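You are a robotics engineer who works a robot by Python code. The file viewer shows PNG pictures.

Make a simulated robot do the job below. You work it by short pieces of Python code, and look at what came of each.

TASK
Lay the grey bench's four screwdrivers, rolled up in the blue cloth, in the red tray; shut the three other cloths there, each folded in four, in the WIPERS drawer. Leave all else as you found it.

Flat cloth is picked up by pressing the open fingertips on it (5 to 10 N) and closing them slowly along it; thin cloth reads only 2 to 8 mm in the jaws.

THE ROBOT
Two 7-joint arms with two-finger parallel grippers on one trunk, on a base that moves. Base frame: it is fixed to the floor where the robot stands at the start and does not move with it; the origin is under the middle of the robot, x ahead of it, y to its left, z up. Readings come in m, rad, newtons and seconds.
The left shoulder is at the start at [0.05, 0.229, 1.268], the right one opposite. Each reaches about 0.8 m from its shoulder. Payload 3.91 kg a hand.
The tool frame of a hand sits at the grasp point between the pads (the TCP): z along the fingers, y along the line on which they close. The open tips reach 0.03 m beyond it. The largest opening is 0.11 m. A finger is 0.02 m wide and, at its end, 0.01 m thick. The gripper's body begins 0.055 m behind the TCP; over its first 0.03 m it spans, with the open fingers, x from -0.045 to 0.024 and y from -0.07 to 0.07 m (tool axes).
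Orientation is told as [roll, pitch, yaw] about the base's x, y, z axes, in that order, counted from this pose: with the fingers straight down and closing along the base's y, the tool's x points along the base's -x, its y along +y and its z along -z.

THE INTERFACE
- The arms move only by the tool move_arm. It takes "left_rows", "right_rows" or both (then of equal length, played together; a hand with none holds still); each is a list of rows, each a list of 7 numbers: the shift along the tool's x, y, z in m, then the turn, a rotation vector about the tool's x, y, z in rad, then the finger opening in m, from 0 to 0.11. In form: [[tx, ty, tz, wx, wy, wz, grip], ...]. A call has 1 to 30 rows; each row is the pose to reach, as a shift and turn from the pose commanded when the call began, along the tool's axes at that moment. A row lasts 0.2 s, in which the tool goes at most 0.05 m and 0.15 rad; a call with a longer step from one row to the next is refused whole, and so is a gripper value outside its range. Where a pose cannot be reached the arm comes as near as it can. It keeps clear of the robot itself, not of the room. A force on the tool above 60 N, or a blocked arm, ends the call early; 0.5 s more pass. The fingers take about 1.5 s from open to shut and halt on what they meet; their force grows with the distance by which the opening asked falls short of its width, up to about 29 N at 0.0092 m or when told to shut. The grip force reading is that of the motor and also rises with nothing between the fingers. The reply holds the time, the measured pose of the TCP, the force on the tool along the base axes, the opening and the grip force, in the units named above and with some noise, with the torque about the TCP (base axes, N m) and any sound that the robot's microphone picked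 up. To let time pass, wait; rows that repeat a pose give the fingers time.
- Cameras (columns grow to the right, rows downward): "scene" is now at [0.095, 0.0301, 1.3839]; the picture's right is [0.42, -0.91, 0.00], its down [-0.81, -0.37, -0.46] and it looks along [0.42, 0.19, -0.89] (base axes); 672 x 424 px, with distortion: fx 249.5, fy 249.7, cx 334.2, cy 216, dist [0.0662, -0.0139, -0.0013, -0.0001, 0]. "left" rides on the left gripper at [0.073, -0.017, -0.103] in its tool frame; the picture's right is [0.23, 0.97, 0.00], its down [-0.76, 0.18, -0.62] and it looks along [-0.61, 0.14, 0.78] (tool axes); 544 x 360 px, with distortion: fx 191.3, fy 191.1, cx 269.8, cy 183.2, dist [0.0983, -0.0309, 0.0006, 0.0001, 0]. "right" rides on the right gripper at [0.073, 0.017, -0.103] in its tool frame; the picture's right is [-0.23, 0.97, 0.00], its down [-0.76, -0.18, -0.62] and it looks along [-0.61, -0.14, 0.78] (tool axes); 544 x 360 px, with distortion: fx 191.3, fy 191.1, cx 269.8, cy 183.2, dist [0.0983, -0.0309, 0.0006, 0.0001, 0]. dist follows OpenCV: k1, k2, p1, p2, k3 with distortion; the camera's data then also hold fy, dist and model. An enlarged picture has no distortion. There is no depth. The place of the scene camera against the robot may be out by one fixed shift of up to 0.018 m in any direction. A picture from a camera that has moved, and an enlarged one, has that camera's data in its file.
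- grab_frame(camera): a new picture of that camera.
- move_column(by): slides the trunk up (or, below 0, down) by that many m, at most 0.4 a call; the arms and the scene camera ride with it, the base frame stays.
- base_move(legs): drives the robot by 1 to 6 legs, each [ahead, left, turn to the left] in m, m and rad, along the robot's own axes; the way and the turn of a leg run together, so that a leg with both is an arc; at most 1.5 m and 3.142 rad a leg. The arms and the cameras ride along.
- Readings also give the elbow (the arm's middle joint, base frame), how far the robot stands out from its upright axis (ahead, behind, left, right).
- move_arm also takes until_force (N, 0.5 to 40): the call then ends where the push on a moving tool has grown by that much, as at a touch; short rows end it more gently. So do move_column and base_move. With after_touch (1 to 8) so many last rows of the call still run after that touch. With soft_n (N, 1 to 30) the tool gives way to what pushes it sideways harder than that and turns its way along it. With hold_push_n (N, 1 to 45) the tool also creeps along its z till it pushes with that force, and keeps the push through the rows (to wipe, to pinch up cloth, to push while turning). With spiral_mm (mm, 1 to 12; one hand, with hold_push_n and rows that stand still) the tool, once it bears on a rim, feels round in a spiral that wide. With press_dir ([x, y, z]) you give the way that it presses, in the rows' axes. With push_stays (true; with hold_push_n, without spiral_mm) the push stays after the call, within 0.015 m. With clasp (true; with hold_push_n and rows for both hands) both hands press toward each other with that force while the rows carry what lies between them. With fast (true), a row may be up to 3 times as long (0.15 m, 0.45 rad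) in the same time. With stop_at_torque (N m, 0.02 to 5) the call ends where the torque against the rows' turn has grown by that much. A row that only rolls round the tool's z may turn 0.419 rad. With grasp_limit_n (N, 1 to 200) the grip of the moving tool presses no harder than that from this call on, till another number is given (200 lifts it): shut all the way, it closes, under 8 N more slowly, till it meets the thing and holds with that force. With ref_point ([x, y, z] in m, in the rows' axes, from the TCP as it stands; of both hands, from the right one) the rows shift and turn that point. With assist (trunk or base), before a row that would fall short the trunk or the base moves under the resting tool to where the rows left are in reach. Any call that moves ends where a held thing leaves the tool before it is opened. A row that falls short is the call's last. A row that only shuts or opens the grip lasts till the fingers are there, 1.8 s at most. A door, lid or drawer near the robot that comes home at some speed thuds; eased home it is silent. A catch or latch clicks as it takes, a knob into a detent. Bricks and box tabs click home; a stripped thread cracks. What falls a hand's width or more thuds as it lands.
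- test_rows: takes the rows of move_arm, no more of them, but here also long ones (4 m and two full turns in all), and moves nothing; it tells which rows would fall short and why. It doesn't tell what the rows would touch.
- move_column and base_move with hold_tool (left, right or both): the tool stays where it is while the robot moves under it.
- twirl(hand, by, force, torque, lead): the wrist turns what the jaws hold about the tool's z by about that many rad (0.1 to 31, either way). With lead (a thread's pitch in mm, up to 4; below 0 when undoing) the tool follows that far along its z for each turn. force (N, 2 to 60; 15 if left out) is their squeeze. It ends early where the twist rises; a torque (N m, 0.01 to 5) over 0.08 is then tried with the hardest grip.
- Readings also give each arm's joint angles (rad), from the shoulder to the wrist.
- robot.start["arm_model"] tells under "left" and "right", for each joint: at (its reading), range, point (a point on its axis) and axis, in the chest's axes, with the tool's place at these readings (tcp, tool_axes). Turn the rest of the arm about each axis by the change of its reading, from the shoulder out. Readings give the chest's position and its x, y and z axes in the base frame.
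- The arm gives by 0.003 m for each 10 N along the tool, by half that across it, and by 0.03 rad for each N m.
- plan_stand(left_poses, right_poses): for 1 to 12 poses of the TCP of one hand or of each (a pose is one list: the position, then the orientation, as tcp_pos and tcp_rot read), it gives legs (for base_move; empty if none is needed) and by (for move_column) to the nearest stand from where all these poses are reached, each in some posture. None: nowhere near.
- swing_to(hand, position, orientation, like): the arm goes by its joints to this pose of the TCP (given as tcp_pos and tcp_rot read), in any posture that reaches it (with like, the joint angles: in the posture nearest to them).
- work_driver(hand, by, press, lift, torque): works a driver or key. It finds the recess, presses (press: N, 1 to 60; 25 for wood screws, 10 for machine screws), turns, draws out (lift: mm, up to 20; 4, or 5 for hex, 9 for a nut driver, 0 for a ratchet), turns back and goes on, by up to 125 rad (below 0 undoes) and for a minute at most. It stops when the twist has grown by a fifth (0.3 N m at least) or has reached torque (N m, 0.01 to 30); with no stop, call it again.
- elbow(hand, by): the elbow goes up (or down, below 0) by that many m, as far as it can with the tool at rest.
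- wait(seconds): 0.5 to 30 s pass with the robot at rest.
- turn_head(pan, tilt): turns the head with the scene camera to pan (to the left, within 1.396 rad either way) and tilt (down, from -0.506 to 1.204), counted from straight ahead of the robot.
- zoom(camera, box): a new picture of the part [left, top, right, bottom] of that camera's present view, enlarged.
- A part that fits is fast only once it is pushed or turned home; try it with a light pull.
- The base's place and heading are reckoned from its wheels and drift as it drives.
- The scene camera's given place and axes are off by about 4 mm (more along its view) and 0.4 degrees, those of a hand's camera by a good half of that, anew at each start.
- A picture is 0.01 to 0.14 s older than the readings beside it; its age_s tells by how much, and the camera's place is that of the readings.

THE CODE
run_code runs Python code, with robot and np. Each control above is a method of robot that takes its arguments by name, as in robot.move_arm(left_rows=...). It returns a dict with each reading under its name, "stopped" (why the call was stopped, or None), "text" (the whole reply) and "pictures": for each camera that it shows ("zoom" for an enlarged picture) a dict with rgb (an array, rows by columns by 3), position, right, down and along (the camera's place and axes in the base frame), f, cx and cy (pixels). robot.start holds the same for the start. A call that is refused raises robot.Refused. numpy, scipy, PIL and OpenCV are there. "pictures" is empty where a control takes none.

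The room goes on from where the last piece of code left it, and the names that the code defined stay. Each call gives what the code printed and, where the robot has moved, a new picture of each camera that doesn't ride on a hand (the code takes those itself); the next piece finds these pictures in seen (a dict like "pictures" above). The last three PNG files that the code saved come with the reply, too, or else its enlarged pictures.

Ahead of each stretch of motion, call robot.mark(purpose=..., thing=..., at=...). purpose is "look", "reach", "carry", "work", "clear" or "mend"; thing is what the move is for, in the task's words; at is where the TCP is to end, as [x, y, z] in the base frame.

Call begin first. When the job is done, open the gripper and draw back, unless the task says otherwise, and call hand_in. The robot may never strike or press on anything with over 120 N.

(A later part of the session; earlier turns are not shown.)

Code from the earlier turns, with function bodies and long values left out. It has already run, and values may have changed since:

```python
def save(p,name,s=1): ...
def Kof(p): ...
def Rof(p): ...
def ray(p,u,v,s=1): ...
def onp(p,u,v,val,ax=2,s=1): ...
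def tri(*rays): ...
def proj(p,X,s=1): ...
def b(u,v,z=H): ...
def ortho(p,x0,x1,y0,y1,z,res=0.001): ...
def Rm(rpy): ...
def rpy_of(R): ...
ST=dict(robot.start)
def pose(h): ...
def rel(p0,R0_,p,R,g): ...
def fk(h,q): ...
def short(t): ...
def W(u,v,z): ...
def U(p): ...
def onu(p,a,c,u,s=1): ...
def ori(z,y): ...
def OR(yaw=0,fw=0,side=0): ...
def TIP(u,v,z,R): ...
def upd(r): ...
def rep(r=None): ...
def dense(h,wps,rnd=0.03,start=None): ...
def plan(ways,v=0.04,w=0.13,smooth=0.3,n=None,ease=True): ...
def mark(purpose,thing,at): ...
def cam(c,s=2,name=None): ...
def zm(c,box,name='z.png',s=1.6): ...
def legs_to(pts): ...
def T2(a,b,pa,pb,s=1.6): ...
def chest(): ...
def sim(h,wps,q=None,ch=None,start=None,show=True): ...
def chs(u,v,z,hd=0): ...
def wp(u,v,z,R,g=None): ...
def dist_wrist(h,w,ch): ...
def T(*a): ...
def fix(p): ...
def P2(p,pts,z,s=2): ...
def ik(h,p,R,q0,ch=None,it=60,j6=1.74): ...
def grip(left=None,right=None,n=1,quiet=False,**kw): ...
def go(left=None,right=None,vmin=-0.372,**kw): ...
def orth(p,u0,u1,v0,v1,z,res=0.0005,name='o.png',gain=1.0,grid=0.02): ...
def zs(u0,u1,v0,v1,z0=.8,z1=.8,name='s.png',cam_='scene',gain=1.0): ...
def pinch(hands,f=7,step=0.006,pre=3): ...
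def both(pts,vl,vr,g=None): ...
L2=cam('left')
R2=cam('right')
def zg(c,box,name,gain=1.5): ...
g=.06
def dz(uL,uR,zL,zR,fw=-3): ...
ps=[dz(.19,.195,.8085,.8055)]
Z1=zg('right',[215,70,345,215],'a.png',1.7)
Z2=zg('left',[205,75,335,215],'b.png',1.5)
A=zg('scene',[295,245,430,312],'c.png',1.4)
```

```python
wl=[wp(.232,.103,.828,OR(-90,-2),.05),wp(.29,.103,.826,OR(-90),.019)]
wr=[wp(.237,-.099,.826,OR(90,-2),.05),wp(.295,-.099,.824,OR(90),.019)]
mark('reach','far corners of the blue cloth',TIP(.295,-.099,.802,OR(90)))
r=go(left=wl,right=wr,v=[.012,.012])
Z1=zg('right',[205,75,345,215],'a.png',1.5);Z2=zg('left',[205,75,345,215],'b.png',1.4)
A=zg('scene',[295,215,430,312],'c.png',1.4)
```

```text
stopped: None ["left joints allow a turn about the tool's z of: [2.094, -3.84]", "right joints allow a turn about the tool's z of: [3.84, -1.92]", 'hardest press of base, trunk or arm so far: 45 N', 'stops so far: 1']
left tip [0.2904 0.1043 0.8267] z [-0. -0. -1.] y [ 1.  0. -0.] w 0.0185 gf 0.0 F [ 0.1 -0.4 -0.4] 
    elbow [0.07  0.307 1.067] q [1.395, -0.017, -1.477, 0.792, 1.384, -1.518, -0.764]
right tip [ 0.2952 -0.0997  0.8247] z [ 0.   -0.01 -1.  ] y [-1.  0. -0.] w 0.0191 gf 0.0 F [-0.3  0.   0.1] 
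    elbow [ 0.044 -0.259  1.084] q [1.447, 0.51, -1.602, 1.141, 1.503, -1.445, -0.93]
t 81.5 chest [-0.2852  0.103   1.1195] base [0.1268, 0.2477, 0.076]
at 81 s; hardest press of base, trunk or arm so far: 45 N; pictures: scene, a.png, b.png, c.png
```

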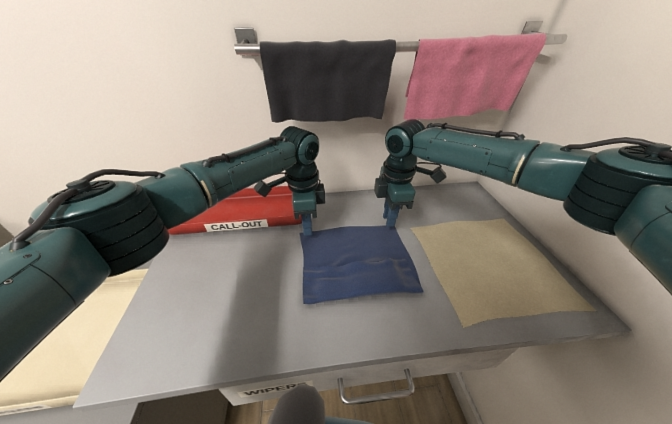

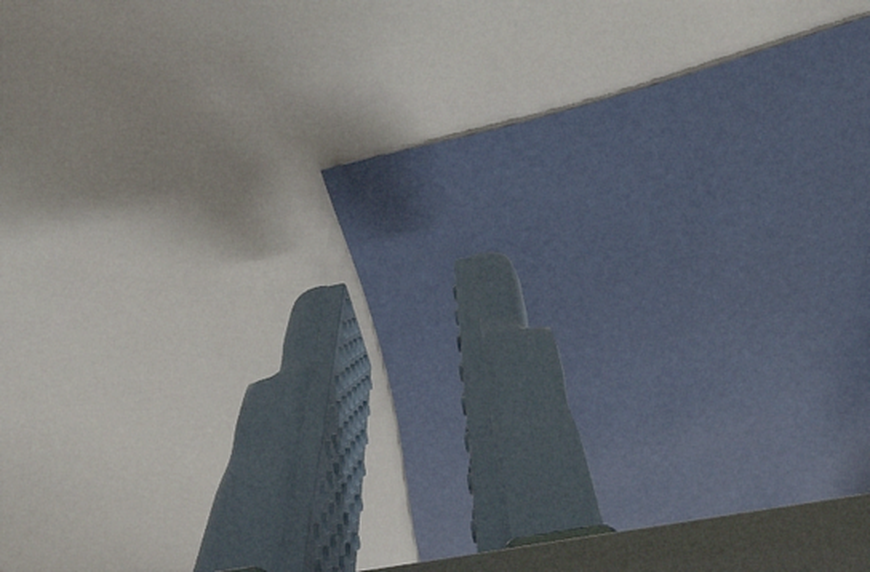

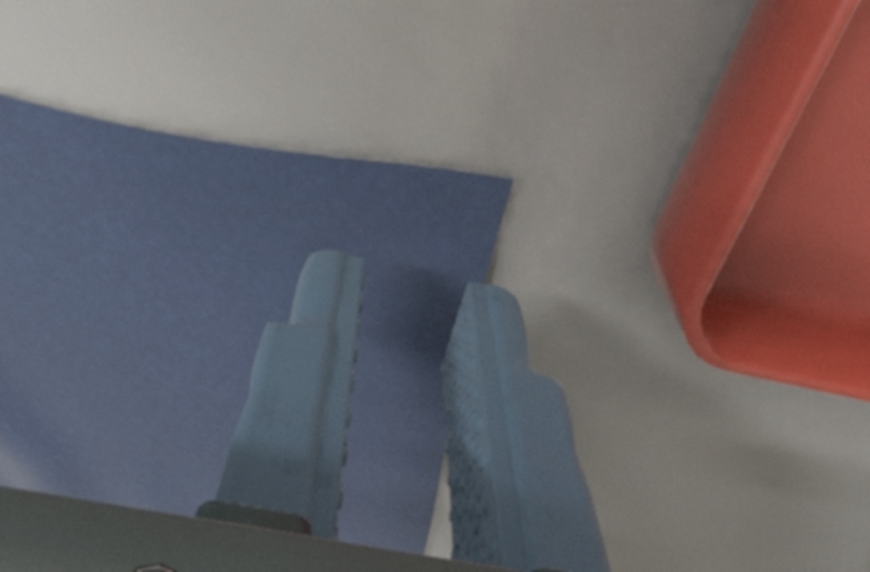

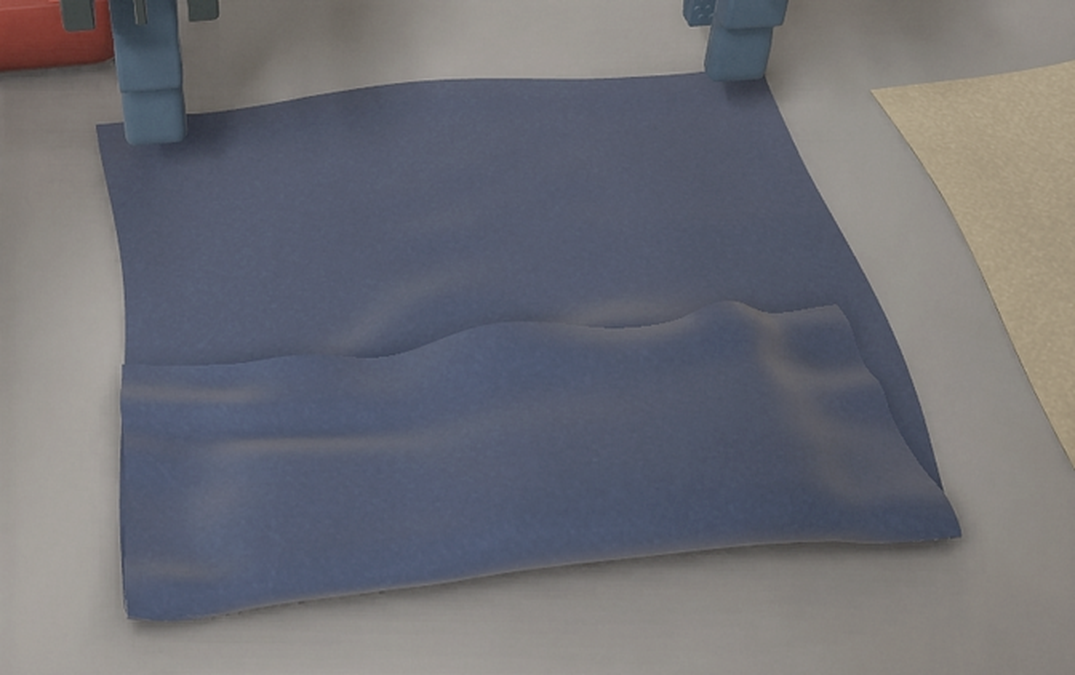

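```python
print('R edge',P2(Z1,[(321,171),(349,250),(372,330)],.800,1.6))
print('L edge',P2(Z2,[(512,180),(494,260)],.803,1.6))
def tippts(h):
    p,R=pose(h);w=ST[h+'_grip_width']
    return [p+R@np.array([.01,s*w/2,.03]) for s in(-1,1)]
print(proj(Z1,tippts('right'),1.6),proj(Z2,tippts('left'),1.6))
print('flap edge',P2(A,[(122,366),(250,362),(380,357),(510,322),(620,326),(735,301),(836,306)],.812,1.6))
print('near fold',P2(A,[(128,617),(400,587),(700,548),(960,537)],.808,1.6))
```

```text
R edge [[ 0.3104 -0.1208  0.8   ]
 [ 0.3096 -0.1033  0.8   ]
 [ 0.3099 -0.0833  0.8   ]]
L edge [[0.305  0.1253 0.803 ]
 [0.3065 0.1079 0.803 ]]
[[355.7869 270.9527]
 [458.519  248.7465]] [[378.6826 256.8644]
 [477.5259 278.1184]]
flap edge [[ 0.1862  0.1206  0.812 ]
 [ 0.183   0.0809  0.812 ]
 [ 0.1801  0.0403  0.812 ]
 [ 0.1889 -0.0027  0.812 ]
 [ 0.1831 -0.0371  0.812 ]
 [ 0.1887 -0.0764  0.812 ]
 [ 0.1828 -0.108   0.812 ]]
near fold [[ 0.1032  0.1214  0.808 ]
 [ 0.1033  0.0451  0.808 ]
 [ 0.1053 -0.0422  0.808 ]
 [ 0.0999 -0.1176  0.808 ]]
at 81 s; hardest press of base, trunk or arm so far: 45 N; pictures: none, as the robot has not moved
```

```python
wl=[wp(.296,.104,.8045,OR(-90),.019)];wr=[wp(.296,-.099,.802,OR(90),.019)]
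r=go(left=wl,right=wr,v=.012,quiet=True)
mark('work','pinch the blue cloth',wr[-1][0])
r=pinch(['left','right'],f=6,step=.005,pre=2)
Z1=zg('right',[225,105,315,185],'a.png',1.7);Z2=zg('left',[230,105,320,185],'b.png',1.5)
A=zg('scene',[295,215,430,312],'c.png',1.4)
```

```text
stopped: None ['left_mean force: [-0.56, -0.92, 5.84]', 'right_mean force: [-0.54, 0.55, 5.62]', "left joints allow a turn about the tool's z of: [2.094, -3.84]", "right joints allow a turn about the tool's z of: [4.014, -1.92]", 'hardest press of base, trunk or arm so far: 45 N', 'stops so far: 1']
left tip [0.2962 0.1033 0.8035] z [ 0.01 -0.   -1.  ] y [1.   0.   0.01] w 0.0067 gf 3.9 F [-0.6 -1.4  5.3] 
    elbow [0.066 0.296 1.056] q [1.36, -0.056, -1.485, 0.71, 1.354, -1.468, -0.803]
right tip [ 0.2953 -0.0976  0.7987] z [ 0.  0. -1.] y [-1. -0. -0.] w 0.0061 gf 8.4 F [-0.4  0.8  6.6] 
    elbow [ 0.043 -0.255  1.069] q [1.396, 0.494, -1.597, 1.107, 1.48, -1.4, -0.948]
t 89.2 chest [-0.2861  0.1032  1.1193] base [0.1268, 0.2477, 0.076]
at 89 s; hardest press of base, trunk or arm so far: 45 N; pictures: scene, a.png, b.png, c.png
```

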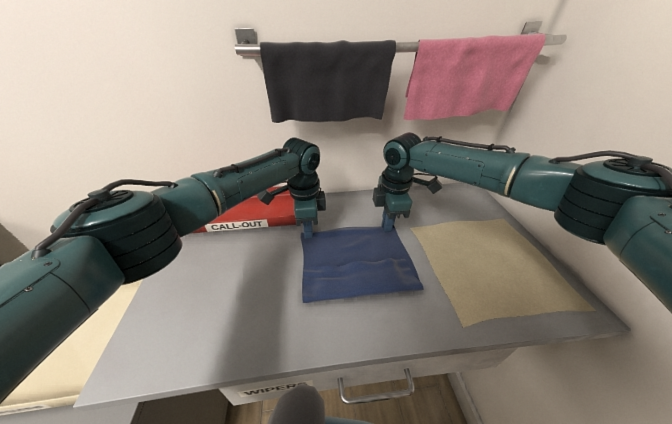

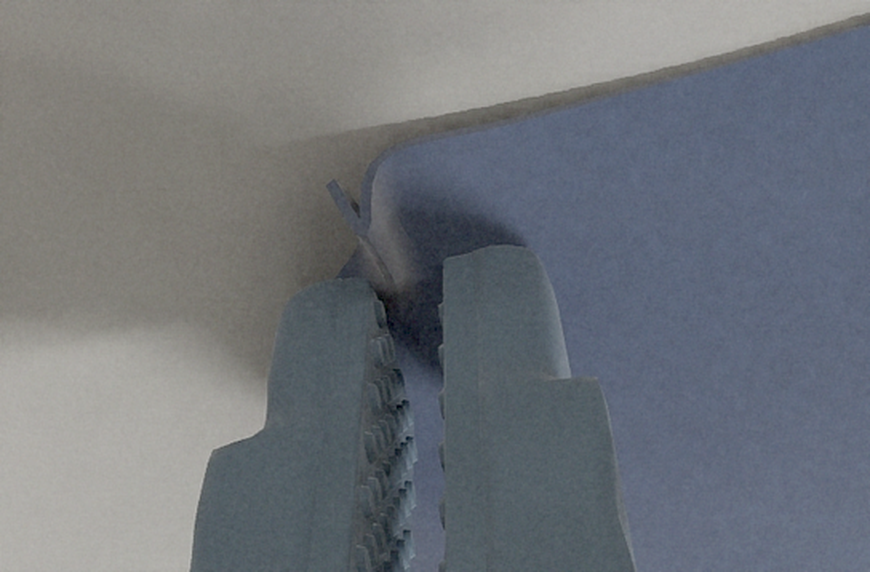

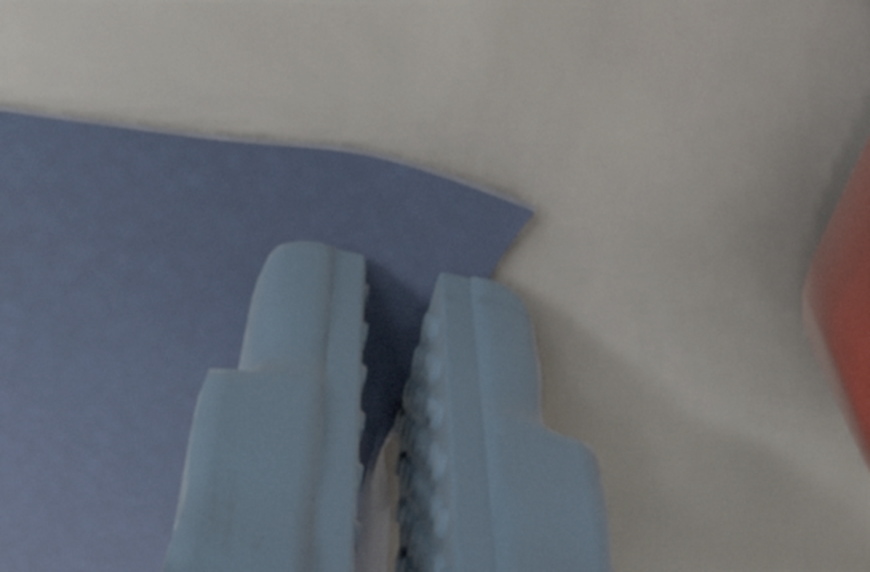

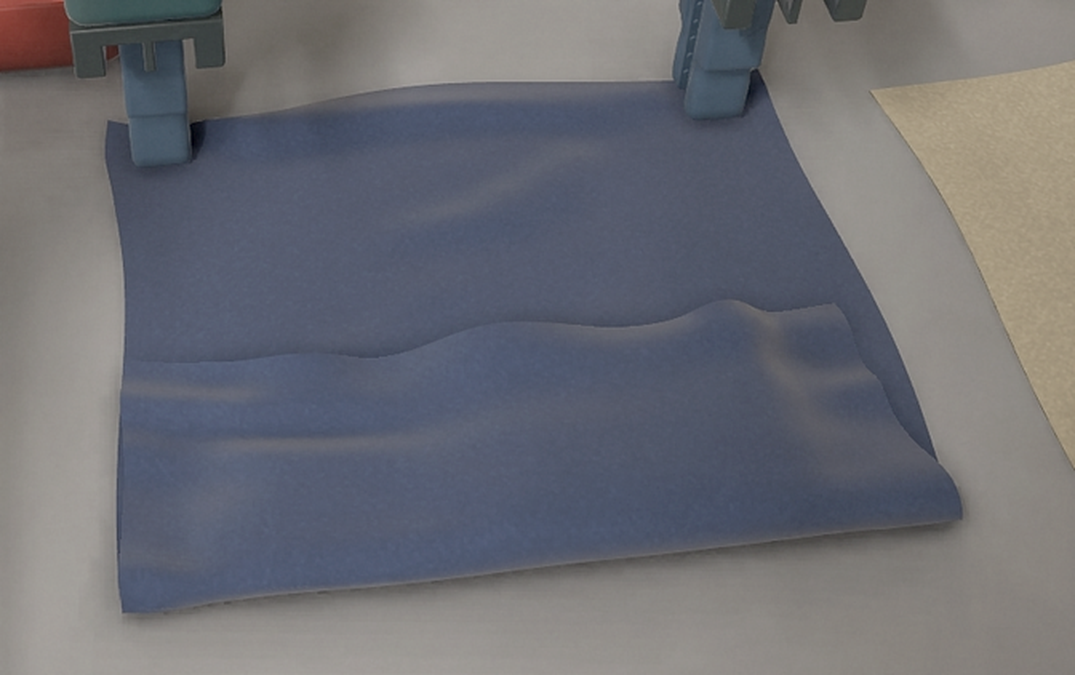

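```python
b_=both([(.29,.822,0),(.268,.858,2),(.232,.892,4)],.103,-.099)
mark('work','roll the blue cloth over the screwdrivers',b_['right'][-1][0])
r=go(**b_,v=[.01,.018,.02])
Z1=zg('right',[205,75,375,215],'a.png',1.5);Z2=zg('left',[175,75,345,215],'b.png',1.4)
A=zg('scene',[285,205,440,312],'c.png',1.4)
```

```text
stopped: stopped in row 4 (left hand): the held thing left the tool; the commanded pose is now the measured one ["left joints allow a turn about the tool's z of: [2.269, -3.84]", "right joints allow a turn about the tool's z of: [3.84, -2.094]", 'hardest press of base, trunk or arm so far: 45 N', 'stops so far: 1', 'stopped in row 4 (left hand): the held thing left the tool; the commanded pose is now the measured one']
left tip [0.2867 0.1035 0.8243] z [-0.  0. -1.] y [ 1.  0. -0.] w 0.0 gf 16.7 F [-0.2 -0.7 -0.7] 
    elbow [0.069 0.31  1.064] q [1.384, -0.01, -1.466, 0.82, 1.361, -1.524, -0.744]
right tip [ 0.2863 -0.0996  0.8242] z [-0.  0. -1.] y [-1.  0.  0.] w 0.0018 gf 29.0 F [-0.2  0.2 -0.1] 
    elbow [ 0.039 -0.267  1.081] q [1.431, 0.539, -1.576, 1.192, 1.492, -1.454, -0.909]
t 90.4 chest [-0.2848  0.1032  1.1191] base [0.1268, 0.2477, 0.076]
at 90 s; hardest press of base, trunk or arm so far: 45 N; pictures: scene, a.png, b.png, c.png
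```

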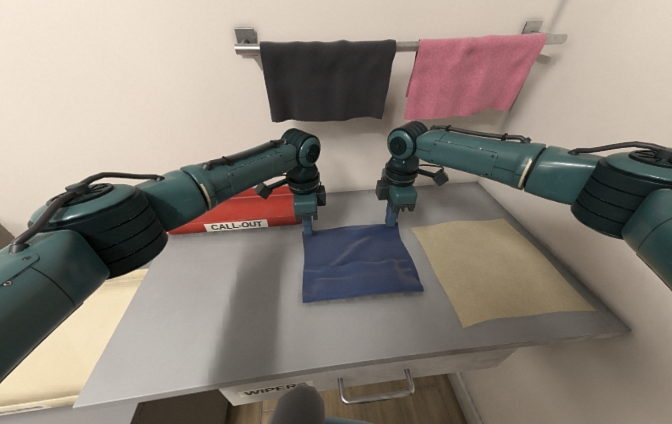

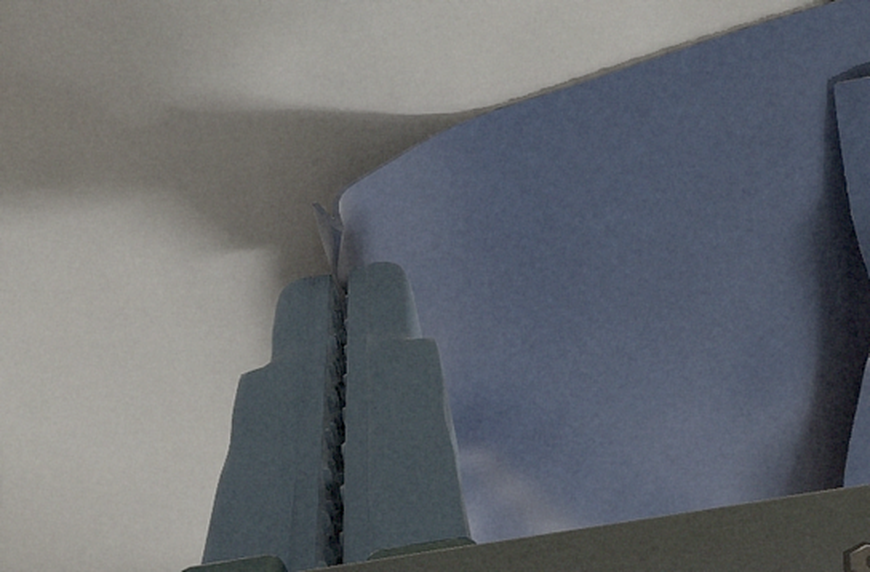

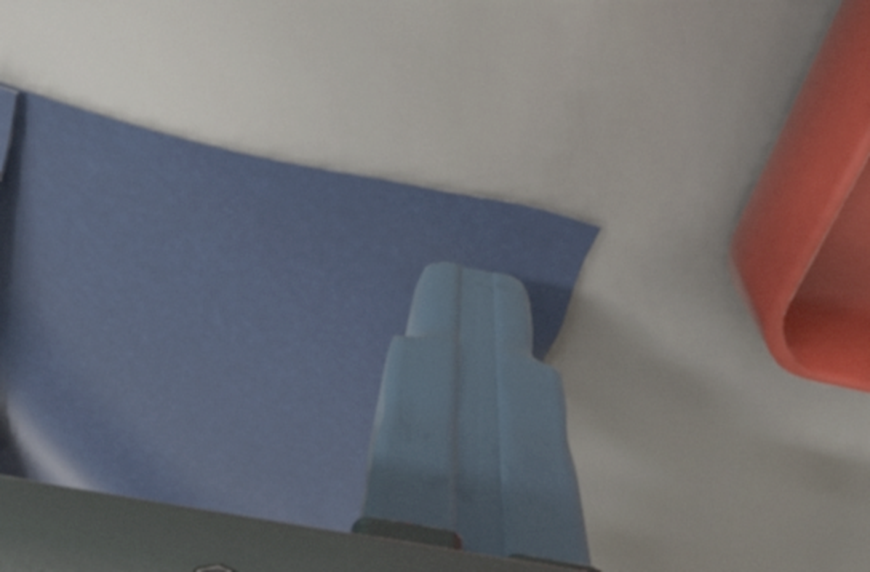

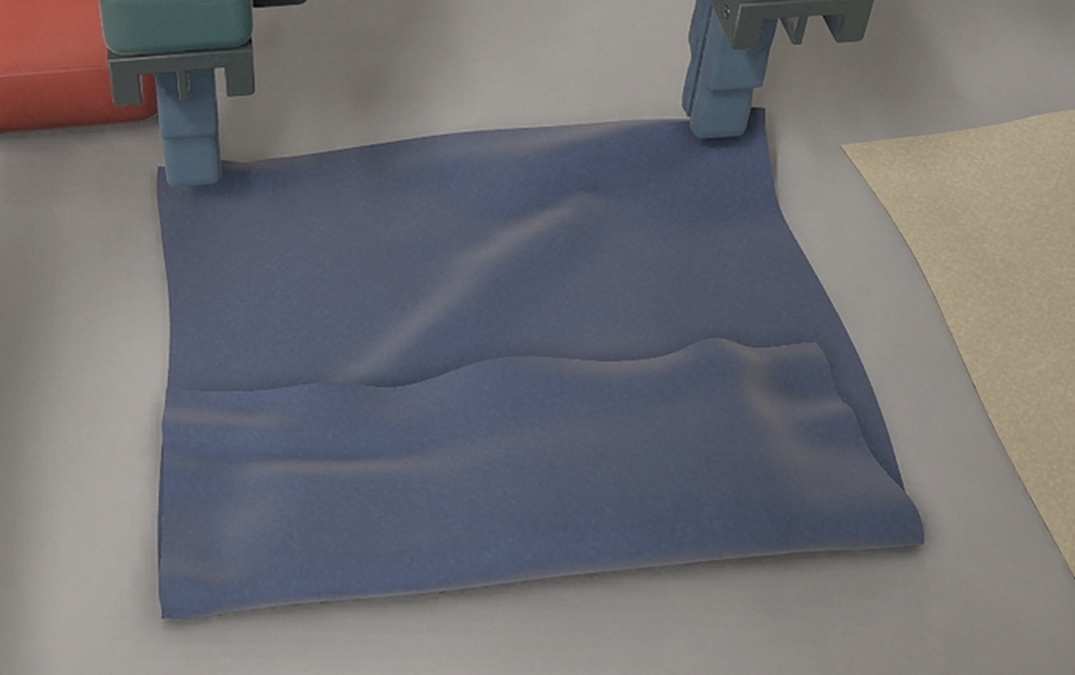

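```python
e=P2(Z2,[(601,228),(574,290),(550,352)],.803,1.6);print(e)
ue=np.interp(.10,e[::-1,1],e[::-1,0])+.002;print(ue)
g=.028
wl=[wp(ue-.004-g/2,.101,.818,OR(-90),g),wp(ue-.004-g/2,.101,.8045,OR(-90),g)]
mark('mend','far left corner of the blue cloth',wl[-1][0])
r=go(left=wl,v=[.003,.008],quiet=True);print(ST['left_grip_width'])
r=pinch(['left'],f=7,step=.006,pre=2)
Z2=zg('left',[230,105,320,185],'b.png',1.5)
```

```text
[[0.3099 0.1175 0.803 ]
 [0.3088 0.1028 0.803 ]
 [0.3083 0.0867 0.803 ]]
0.3107117963610244
0.0283
stopped: None ['left_mean force: [-0.47, -0.72, 7.12]', 'right_mean force: [-0.26, 0.49, -0.12]', "left joints allow a turn about the tool's z of: [2.094, -3.84]", 'hardest press of base, trunk or arm so far: 45 N', 'stops so far: 1']
left tip [0.2928 0.1005 0.8034] z [ 0.01 -0.   -1.  ] y [1. 0. 0.] w 0.0025 gf 13.5 F [-0.6 -0.6  7.3] 
    elbow [0.066 0.296 1.054] q [1.353, -0.054, -1.47, 0.726, 1.34, -1.478, -0.792]
right tip [ 0.2859 -0.0996  0.8245] z [-0.  0. -1.] y [-1.  0.  0.] w 0.0018 gf 28.4 F [-0.4  0.5 -0.2] 
    elbow [ 0.039 -0.267  1.081] q [1.431, 0.538, -1.576, 1.19, 1.492, -1.454, -0.911]
t 99.3 chest [-0.2856  0.1031  1.1191] base [0.1268, 0.2477, 0.076]
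at 99 s; hardest press of base, trunk or arm so far: 45 N; pictures: scene, b.png
```

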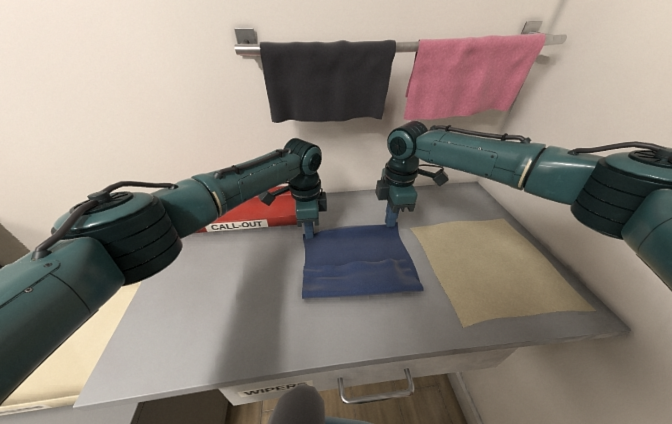

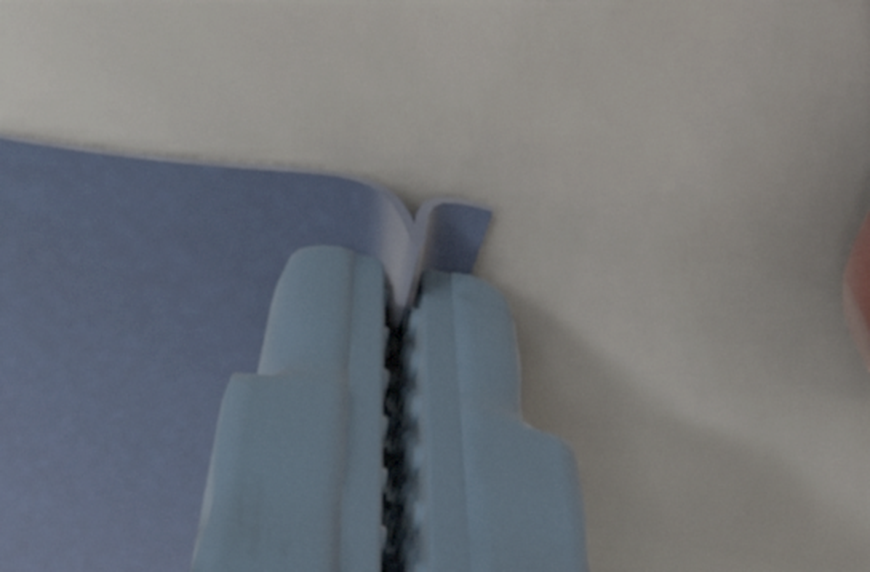

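```python
b_=both([(.286,.826,0),(.266,.858,2),(.228,.892,3),(.18,.908,3)],.101,-.099)
mark('work','roll the blue cloth over the screwdrivers',b_['right'][-1][0])
r=go(**b_,v=[.01,.018,.022,.022])
Z1=zg('right',[205,45,375,215],'a.png',1.7);Z2=zg('left',[175,45,345,215],'b.png',1.5)
A=zg('scene',[285,205,440,312],'c.png',1.4)
```

```text
stopped: None ["left joints allow a turn about the tool's z of: [2.618, -3.316]", "right joints allow a turn about the tool's z of: [3.491, -2.443]", 'hardest press of base, trunk or arm so far: 45 N', 'stops so far: 1']
left tip [0.1803 0.1012 0.9053] z [ 0.04  0.   -1.  ] y [1.   0.   0.04] w 0.0025 gf 12.8 F [ 0.1 -0.5 -0.2] 
    elbow [0.07  0.382 1.086] q [1.45, 0.22, -1.398, 1.532, 1.403, -1.7, -0.283]
right tip [ 0.1803 -0.0993  0.9078] z [ 0.05 -0.   -1.  ] y [-1.    0.   -0.05] w 0.0018 gf 28.7 F [-0.2  0.3  0. ] 
    elbow [-0.01  -0.34   1.117] q [1.56, 0.827, -1.529, 1.824, 1.531, -1.581, -0.571]
t 102.1 chest [-0.2849  0.1031  1.1188] base [0.1268, 0.2477, 0.076]
at 103 s; hardest press of base, trunk or arm so far: 45 N; pictures: scene, a.png, b.png, c.png
```

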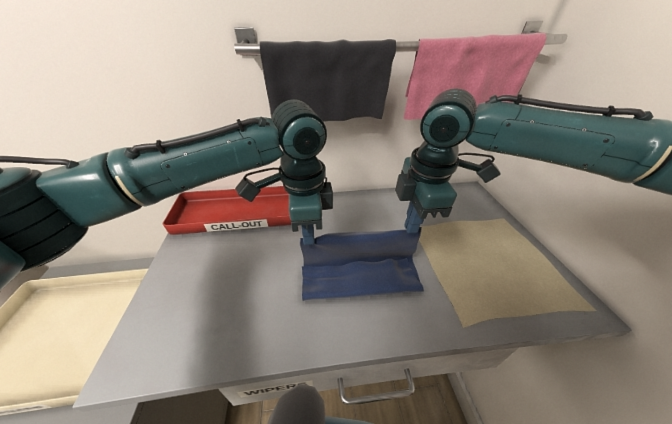

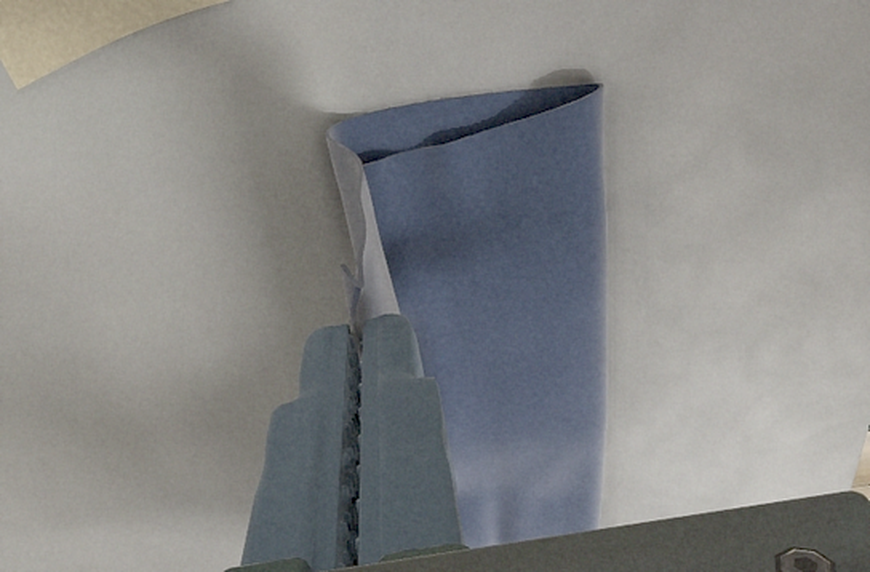

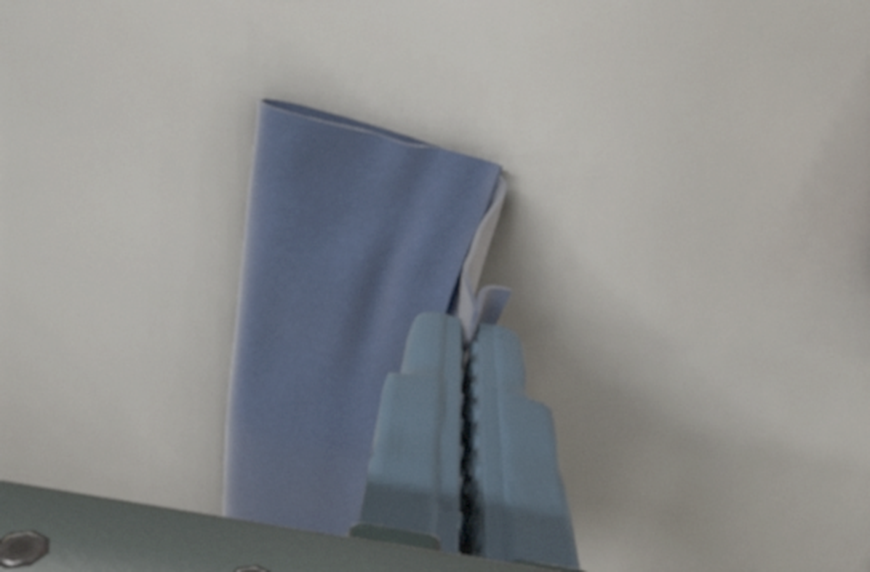

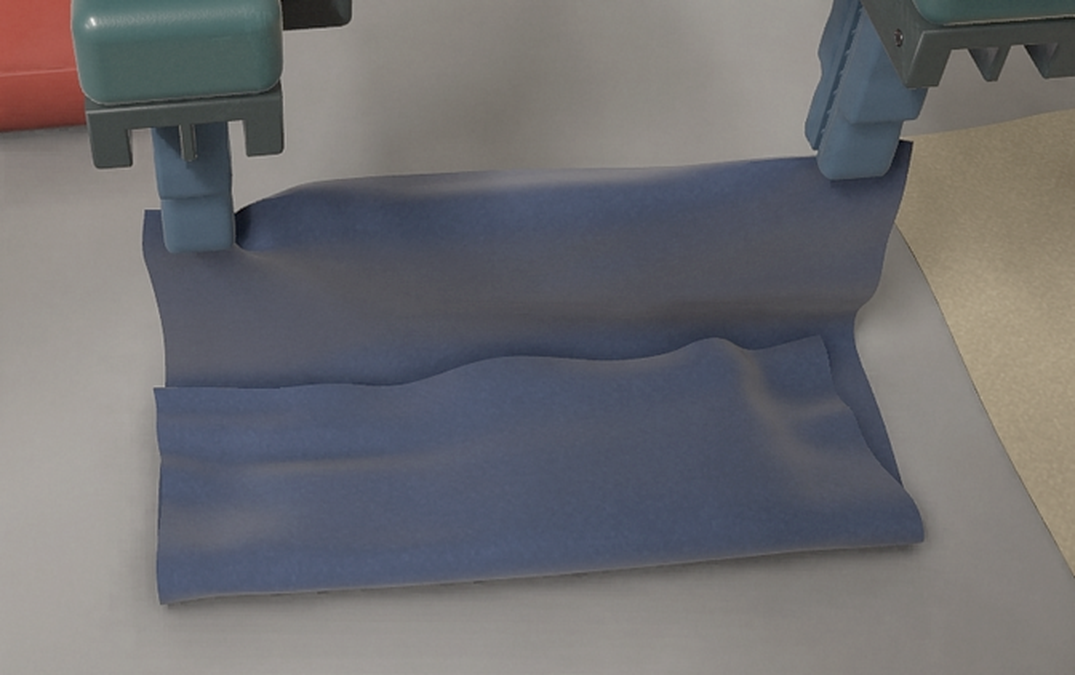

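```python
wl=[wp(.14,.101,.895,OR(-90,3)),wp(.112,.101,.865,OR(-90,3)),wp(.097,.101,.835,OR(-90,3)),wp(.092,.101,.818,OR(-90,3))]
wr=[wp(.135,-.099,.895,OR(90,3)),wp(.103,-.099,.865,OR(90,3)),wp(.086,-.099,.835,OR(90,3)),wp(.082,-.099,.816,OR(90,3))]
q,vm=sim('right',wr)
mark('work','roll the blue cloth over the screwdrivers',wr[-1][0])
if vm<-.368:
    r=upd(robot.elbow(hand='right',by=-0.08));rep(r);sim('right',wr)
r=go(left=wl,right=wr,v=[.022,.02,.015,.01])
Z1=zg('right',[175,45,345,215],'a.png',1.7);Z2=zg('left',[205,45,375,215],'b.png',1.5)
A=zg('scene',[285,235,440,332],'c.png',1.4)
```

```text
right err 0.0000 (max 0.0000) elbow [-0.029 -0.358  1.112] minv -0.358 q [ 1.54  0.91 -1.54  2.02  1.5  -1.56 -0.46]
right err 0.0001 (max 0.0001) elbow [-0.041 -0.368  1.1  ] minv -0.368 q [ 1.48  0.96 -1.58  2.14  1.43 -1.51 -0.39]
right err 0.0000 (max 0.0000) elbow [-0.047 -0.372  1.088] minv -0.372 q [ 1.42  0.98 -1.63  2.18  1.34 -1.45 -0.35]
right err 0.0000 (max 0.0000) elbow [-0.048 -0.371  1.081] minv -0.372 q [ 1.38  0.98 -1.65  2.18  1.29 -1.42 -0.34]
stopped: None ['hardest press of base, trunk or arm so far: 45 N', 'stops so far: 1']
left tip [0.1802 0.1011 0.9053] z [ 0.04  0.   -1.  ] y [1.   0.   0.04] w 0.0025 gf 13.4 F [-0.1 -0.7 -0.3] 
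    elbow [0.07  0.382 1.086] q [1.45, 0.22, -1.398, 1.532, 1.403, -1.7, -0.283]
right tip [ 0.1806 -0.0993  0.9079] z [ 0.05 -0.   -1.  ] y [-1.    0.   -0.05] w 0.0018 gf 28.9 F [ 0.   0.3 -0.3] 
    elbow [-0.009 -0.324  1.039] q [1.187, 0.749, -1.042, 1.824, 1.312, -1.857, -0.614]
t 104.1 chest [-0.2848  0.1031  1.1193] base [0.1268, 0.2477, 0.076]
right err 0.0000 (max 0.0000) elbow [-0.03  -0.353  1.065] minv -0.353 q [ 1.28  0.88 -1.24  2.02  1.4  -1.72 -0.48]
right err 0.0001 (max 0.0001) elbow [-0.046 -0.364  1.054] minv -0.364 q [ 1.21  0.94 -1.27  2.14  1.34 -1.66 -0.42]
right err 0.0000 (max 0.0000) elbow [-0.057 -0.369  1.044] minv -0.369 q [ 1.14  0.96 -1.31  2.18  1.27 -1.61 -0.39]
right err 0.0000 (max 0.0000) elbow [-0.06  -0.37   1.037] minv -0.370 q [ 1.1   0.97 -1.34  2.18  1.22 -1.57 -0.39]
stopped: None ["left joints allow a turn about the tool's z of: [2.967, -3.142]", "right joints allow a turn about the tool's z of: [3.665, -2.618]", 'hardest press of base, trunk or arm so far: 45 N', 'stops so far: 1']
left tip [0.0923 0.1011 0.8175] z [ 0.06 -0.   -1.  ] y [ 1.   -0.    0.06] w 0.0023 gf 13.5 F [-0.2 -1.   0.1] 
    elbow [0.055 0.401 1.03 ] q [1.272, 0.288, -1.524, 1.852, 1.23, -1.607, -0.03]
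right tip [ 0.082  -0.0995  0.8149] z [ 0.05 -0.   -1.  ] y [-1.   -0.01 -0.05] w 0.0018 gf 28.4 F [-0.2  0.3  0.1] 
    elbow [-0.068 -0.366  1.013] q [0.97, 0.944, -1.189, 2.182, 1.173, -1.644, -0.426]
t 106.8 chest [-0.2849  0.103   1.1184] base [0.1268, 0.2477, 0.076]
at 107 s; hardest press of base, trunk or arm so far: 45 N; pictures: scene, a.png, b.png, c.png
```

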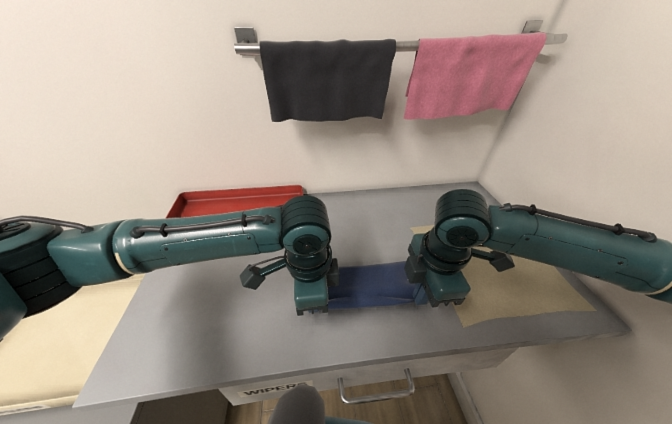

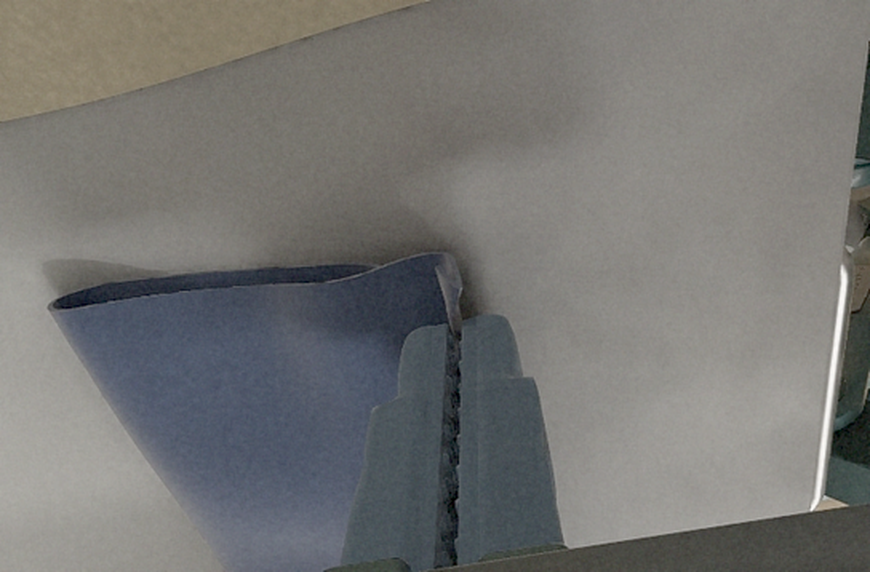

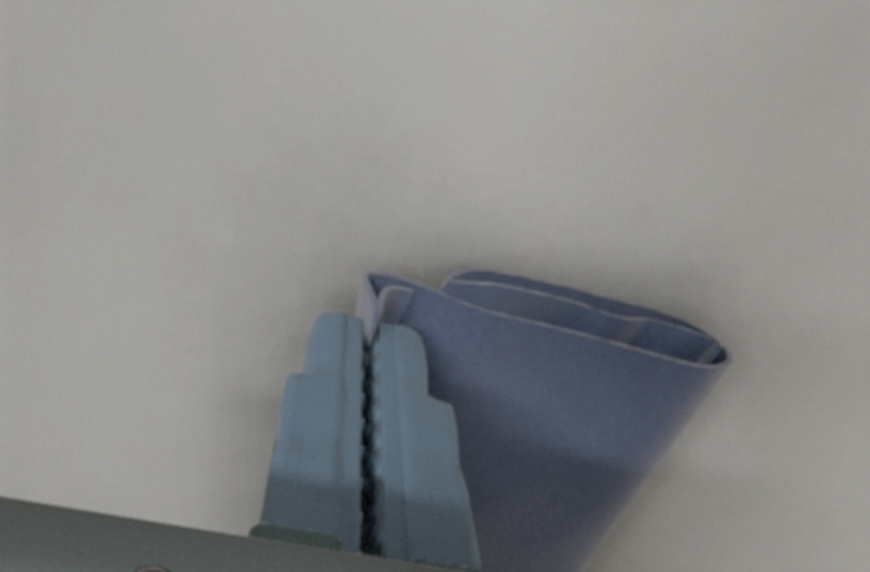

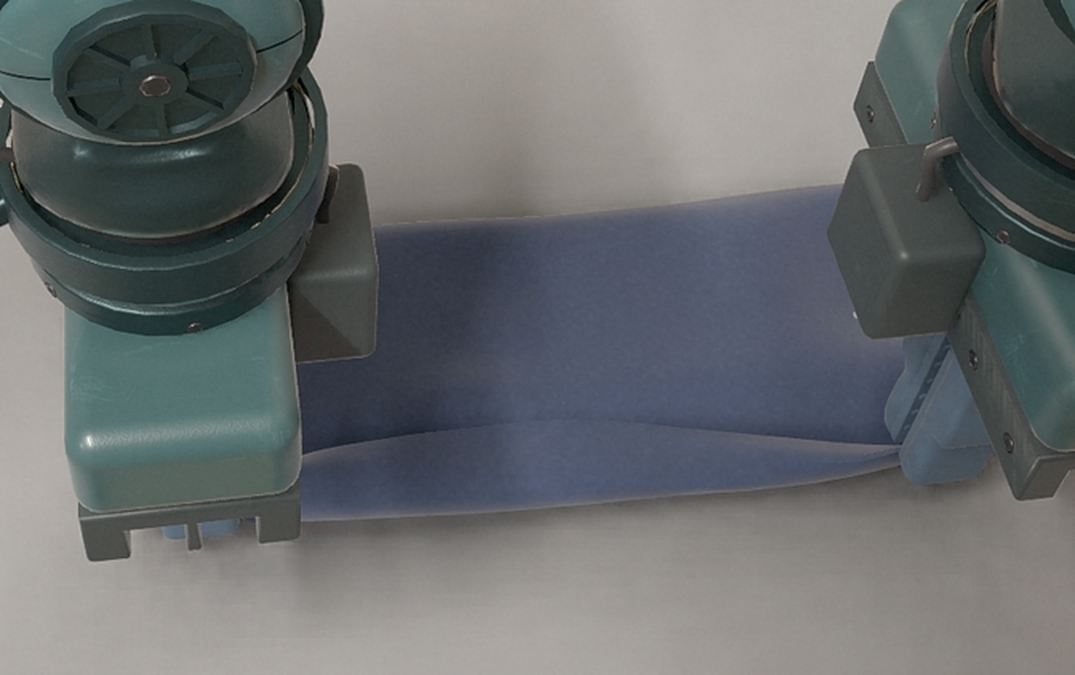

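```python
g=.032
wl=[wp(.095,.101,.818,OR(-90,0),.016),wp(.104,.101,.819,OR(-90,-3),g)]
wr=[wp(.084,-.099,.815,OR(90,0),.016),wp(.092,-.099,.816,OR(90,-4),g)]
mark('work','smooth the end of the blue cloth',wr[-1][0])
r=go(left=wl,right=wr,v=.003,quiet=True)
Z1=zg('right',[175,45,345,215],'a.png',1.7);Z2=zg('left',[205,45,375,215],'b.png',1.5)
A=zg('scene',[285,235,440,332],'c.png',1.4);rep()
```

```text
left tip [0.1038 0.1015 0.8191] z [-0.05  0.   -1.  ] y [ 1.    0.   -0.05] w 0.0317 gf 0.1 F [-0.  -0.5  0. ] 
    elbow [0.055 0.396 1.03 ] q [1.271, 0.269, -1.485, 1.726, 1.333, -1.625, -0.129]
right tip [ 0.0921 -0.0986  0.8164] z [-0.07  0.01 -1.  ] y [-1.    0.    0.07] w 0.0319 gf 0.1 F [-0.4  0.  -0.1] 
    elbow [-0.053 -0.354  1.012] q [1.002, 0.887, -1.175, 2.046, 1.293, -1.7, -0.49]
t 108.7 chest [-0.2849  0.1031  1.1184] base [0.1268, 0.2477, 0.076]
at 109 s; hardest press of base, trunk or arm so far: 45 N; pictures: scene, a.png, b.png, c.png
```

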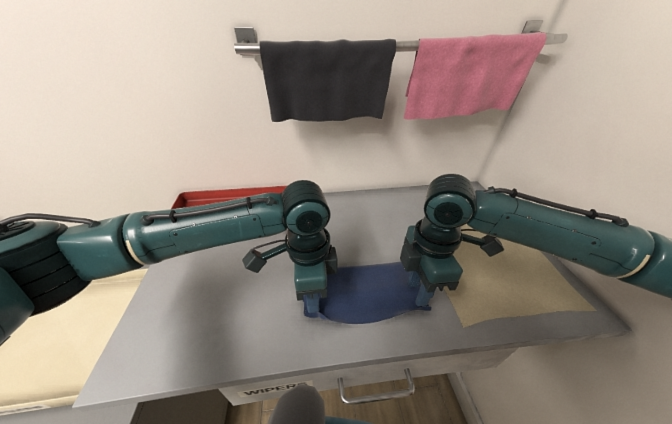

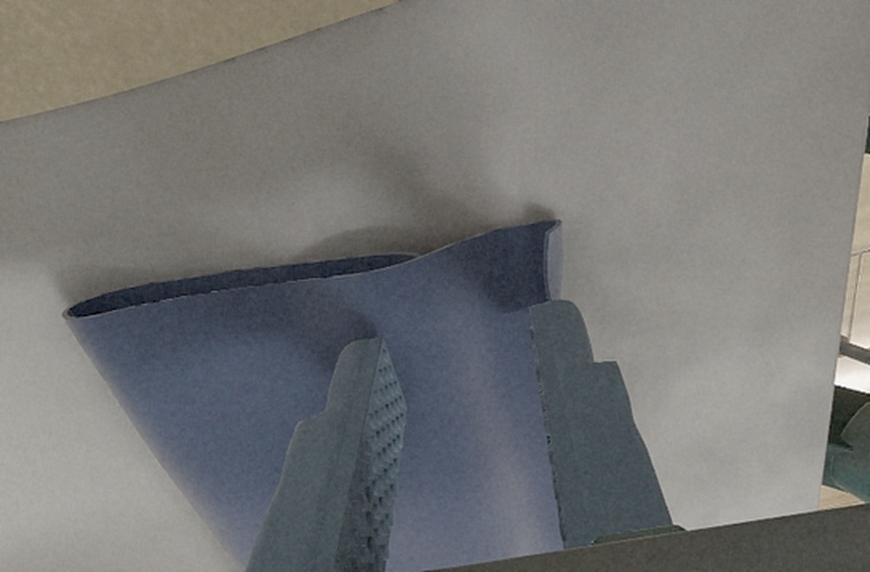

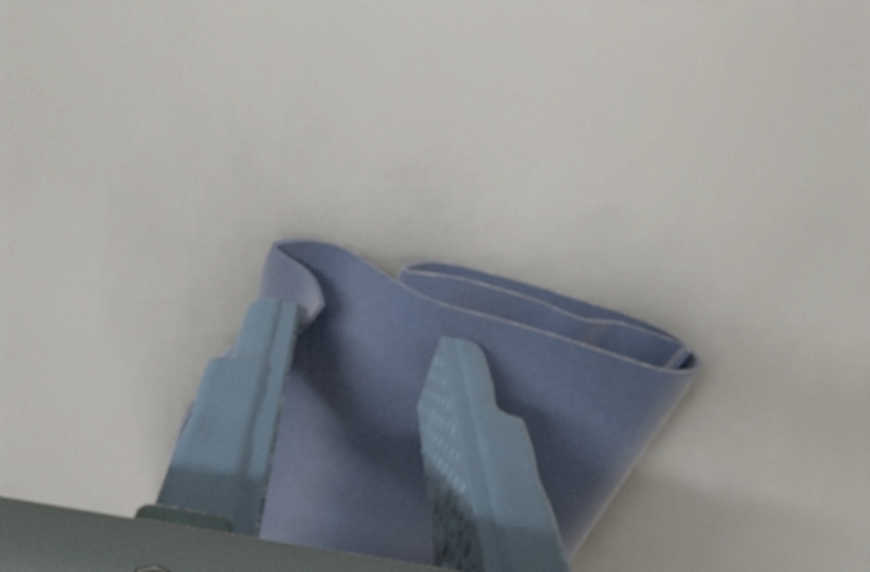

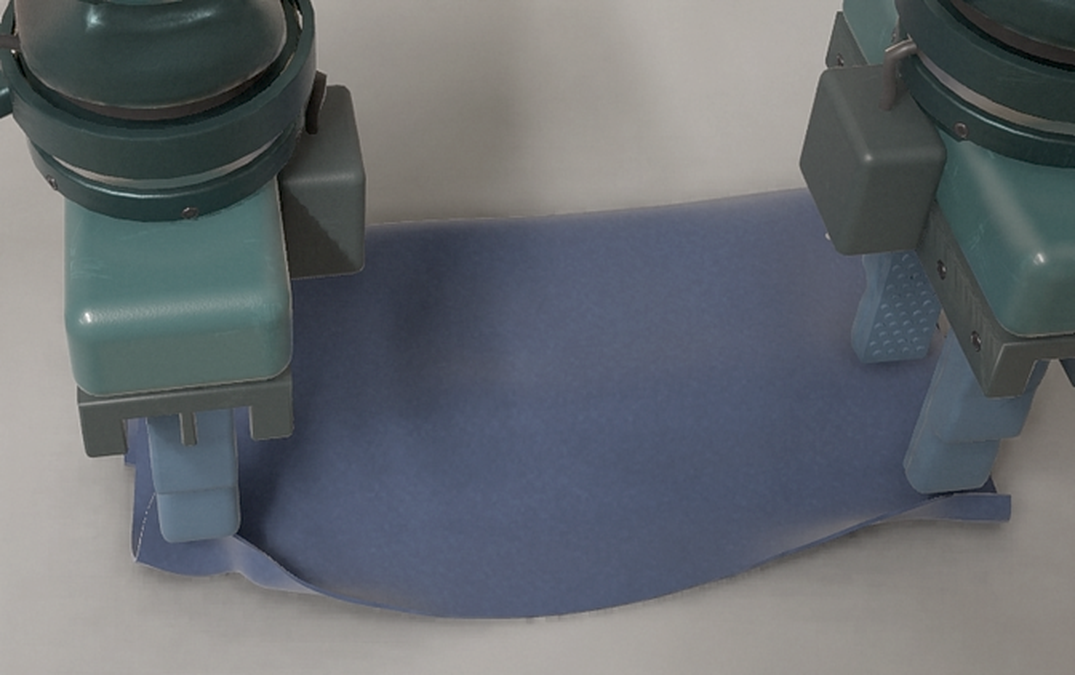

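```python
wl=[wp(.088,.103,.818,OR(-90,-4),g),wp(.079,.104,.8085,OR(-90,-4),g),wp(.04,.104,.8075,OR(-90,-4),g),wp(.036,.108,.83,OR(-90,-4),g)]
wr=[wp(.08,-.099,.815,OR(90,-5),g),wp(.072,-.099,.805,OR(90,-5),g),wp(.042,-.099,.8045,OR(90,-6),g),wp(.042,-.095,.826,OR(90,-8),g)]
sim('right',wr)
r=go(left=wl,right=wr,v=[.008,.006,.01,.012],smooth=.15)
Z1=zg('right',[125,45,345,215],'a.png',1.7);Z2=zg('left',[205,45,425,215],'b.png',1.5)
A=zg('scene',[285,235,440,332],'c.png',1.4)
```

```text
right err 0.0000 (max 0.0000) elbow [-0.055 -0.356  1.011] minv -0.356 q [ 0.99  0.9  -1.18  2.07  1.31 -1.71 -0.47]
right err 0.0000 (max 0.0000) elbow [-0.06  -0.358  1.008] minv -0.358 q [ 0.97  0.91 -1.19  2.09  1.28 -1.69 -0.46]
right err 0.0000 (max 0.0000) elbow [-0.072 -0.366  1.008] minv -0.366 q [ 0.94  0.95 -1.2   2.19  1.29 -1.69 -0.4 ]
right err 0.0000 (max 0.0000) elbow [-0.062 -0.363  1.016] minv -0.366 q [ 1.    0.93 -1.18  2.18  1.38 -1.74 -0.38]
stopped: None ["left joints allow a turn about the tool's z of: [2.967, -2.967]", "right joints allow a turn about the tool's z of: [3.316, -2.618]", 'hardest press of base, trunk or arm so far: 45 N', 'stops so far: 1']
left tip [0.0362 0.1075 0.8297] z [-0.07  0.   -1.  ] y [ 1.    0.   -0.07] w 0.0317 gf 0.0 F [-0.4 -0.7 -0.3] 
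    elbow [0.052 0.407 1.027] q [1.255, 0.305, -1.496, 1.965, 1.354, -1.662, 0.073]
right tip [ 0.0415 -0.0941  0.8261] z [-0.14 -0.   -0.99] y [-0.99  0.    0.14] w 0.0319 gf 0.1 F [ 0.   0.2 -0.2] 
    elbow [-0.062 -0.361  1.012] q [0.977, 0.92, -1.166, 2.178, 1.37, -1.754, -0.382]
t 111.5 chest [-0.2849  0.1031  1.1193] base [0.1268, 0.2477, 0.076]
at 112 s; hardest press of base, trunk or arm so far: 45 N; pictures: scene, a.png, b.png, c.png
```

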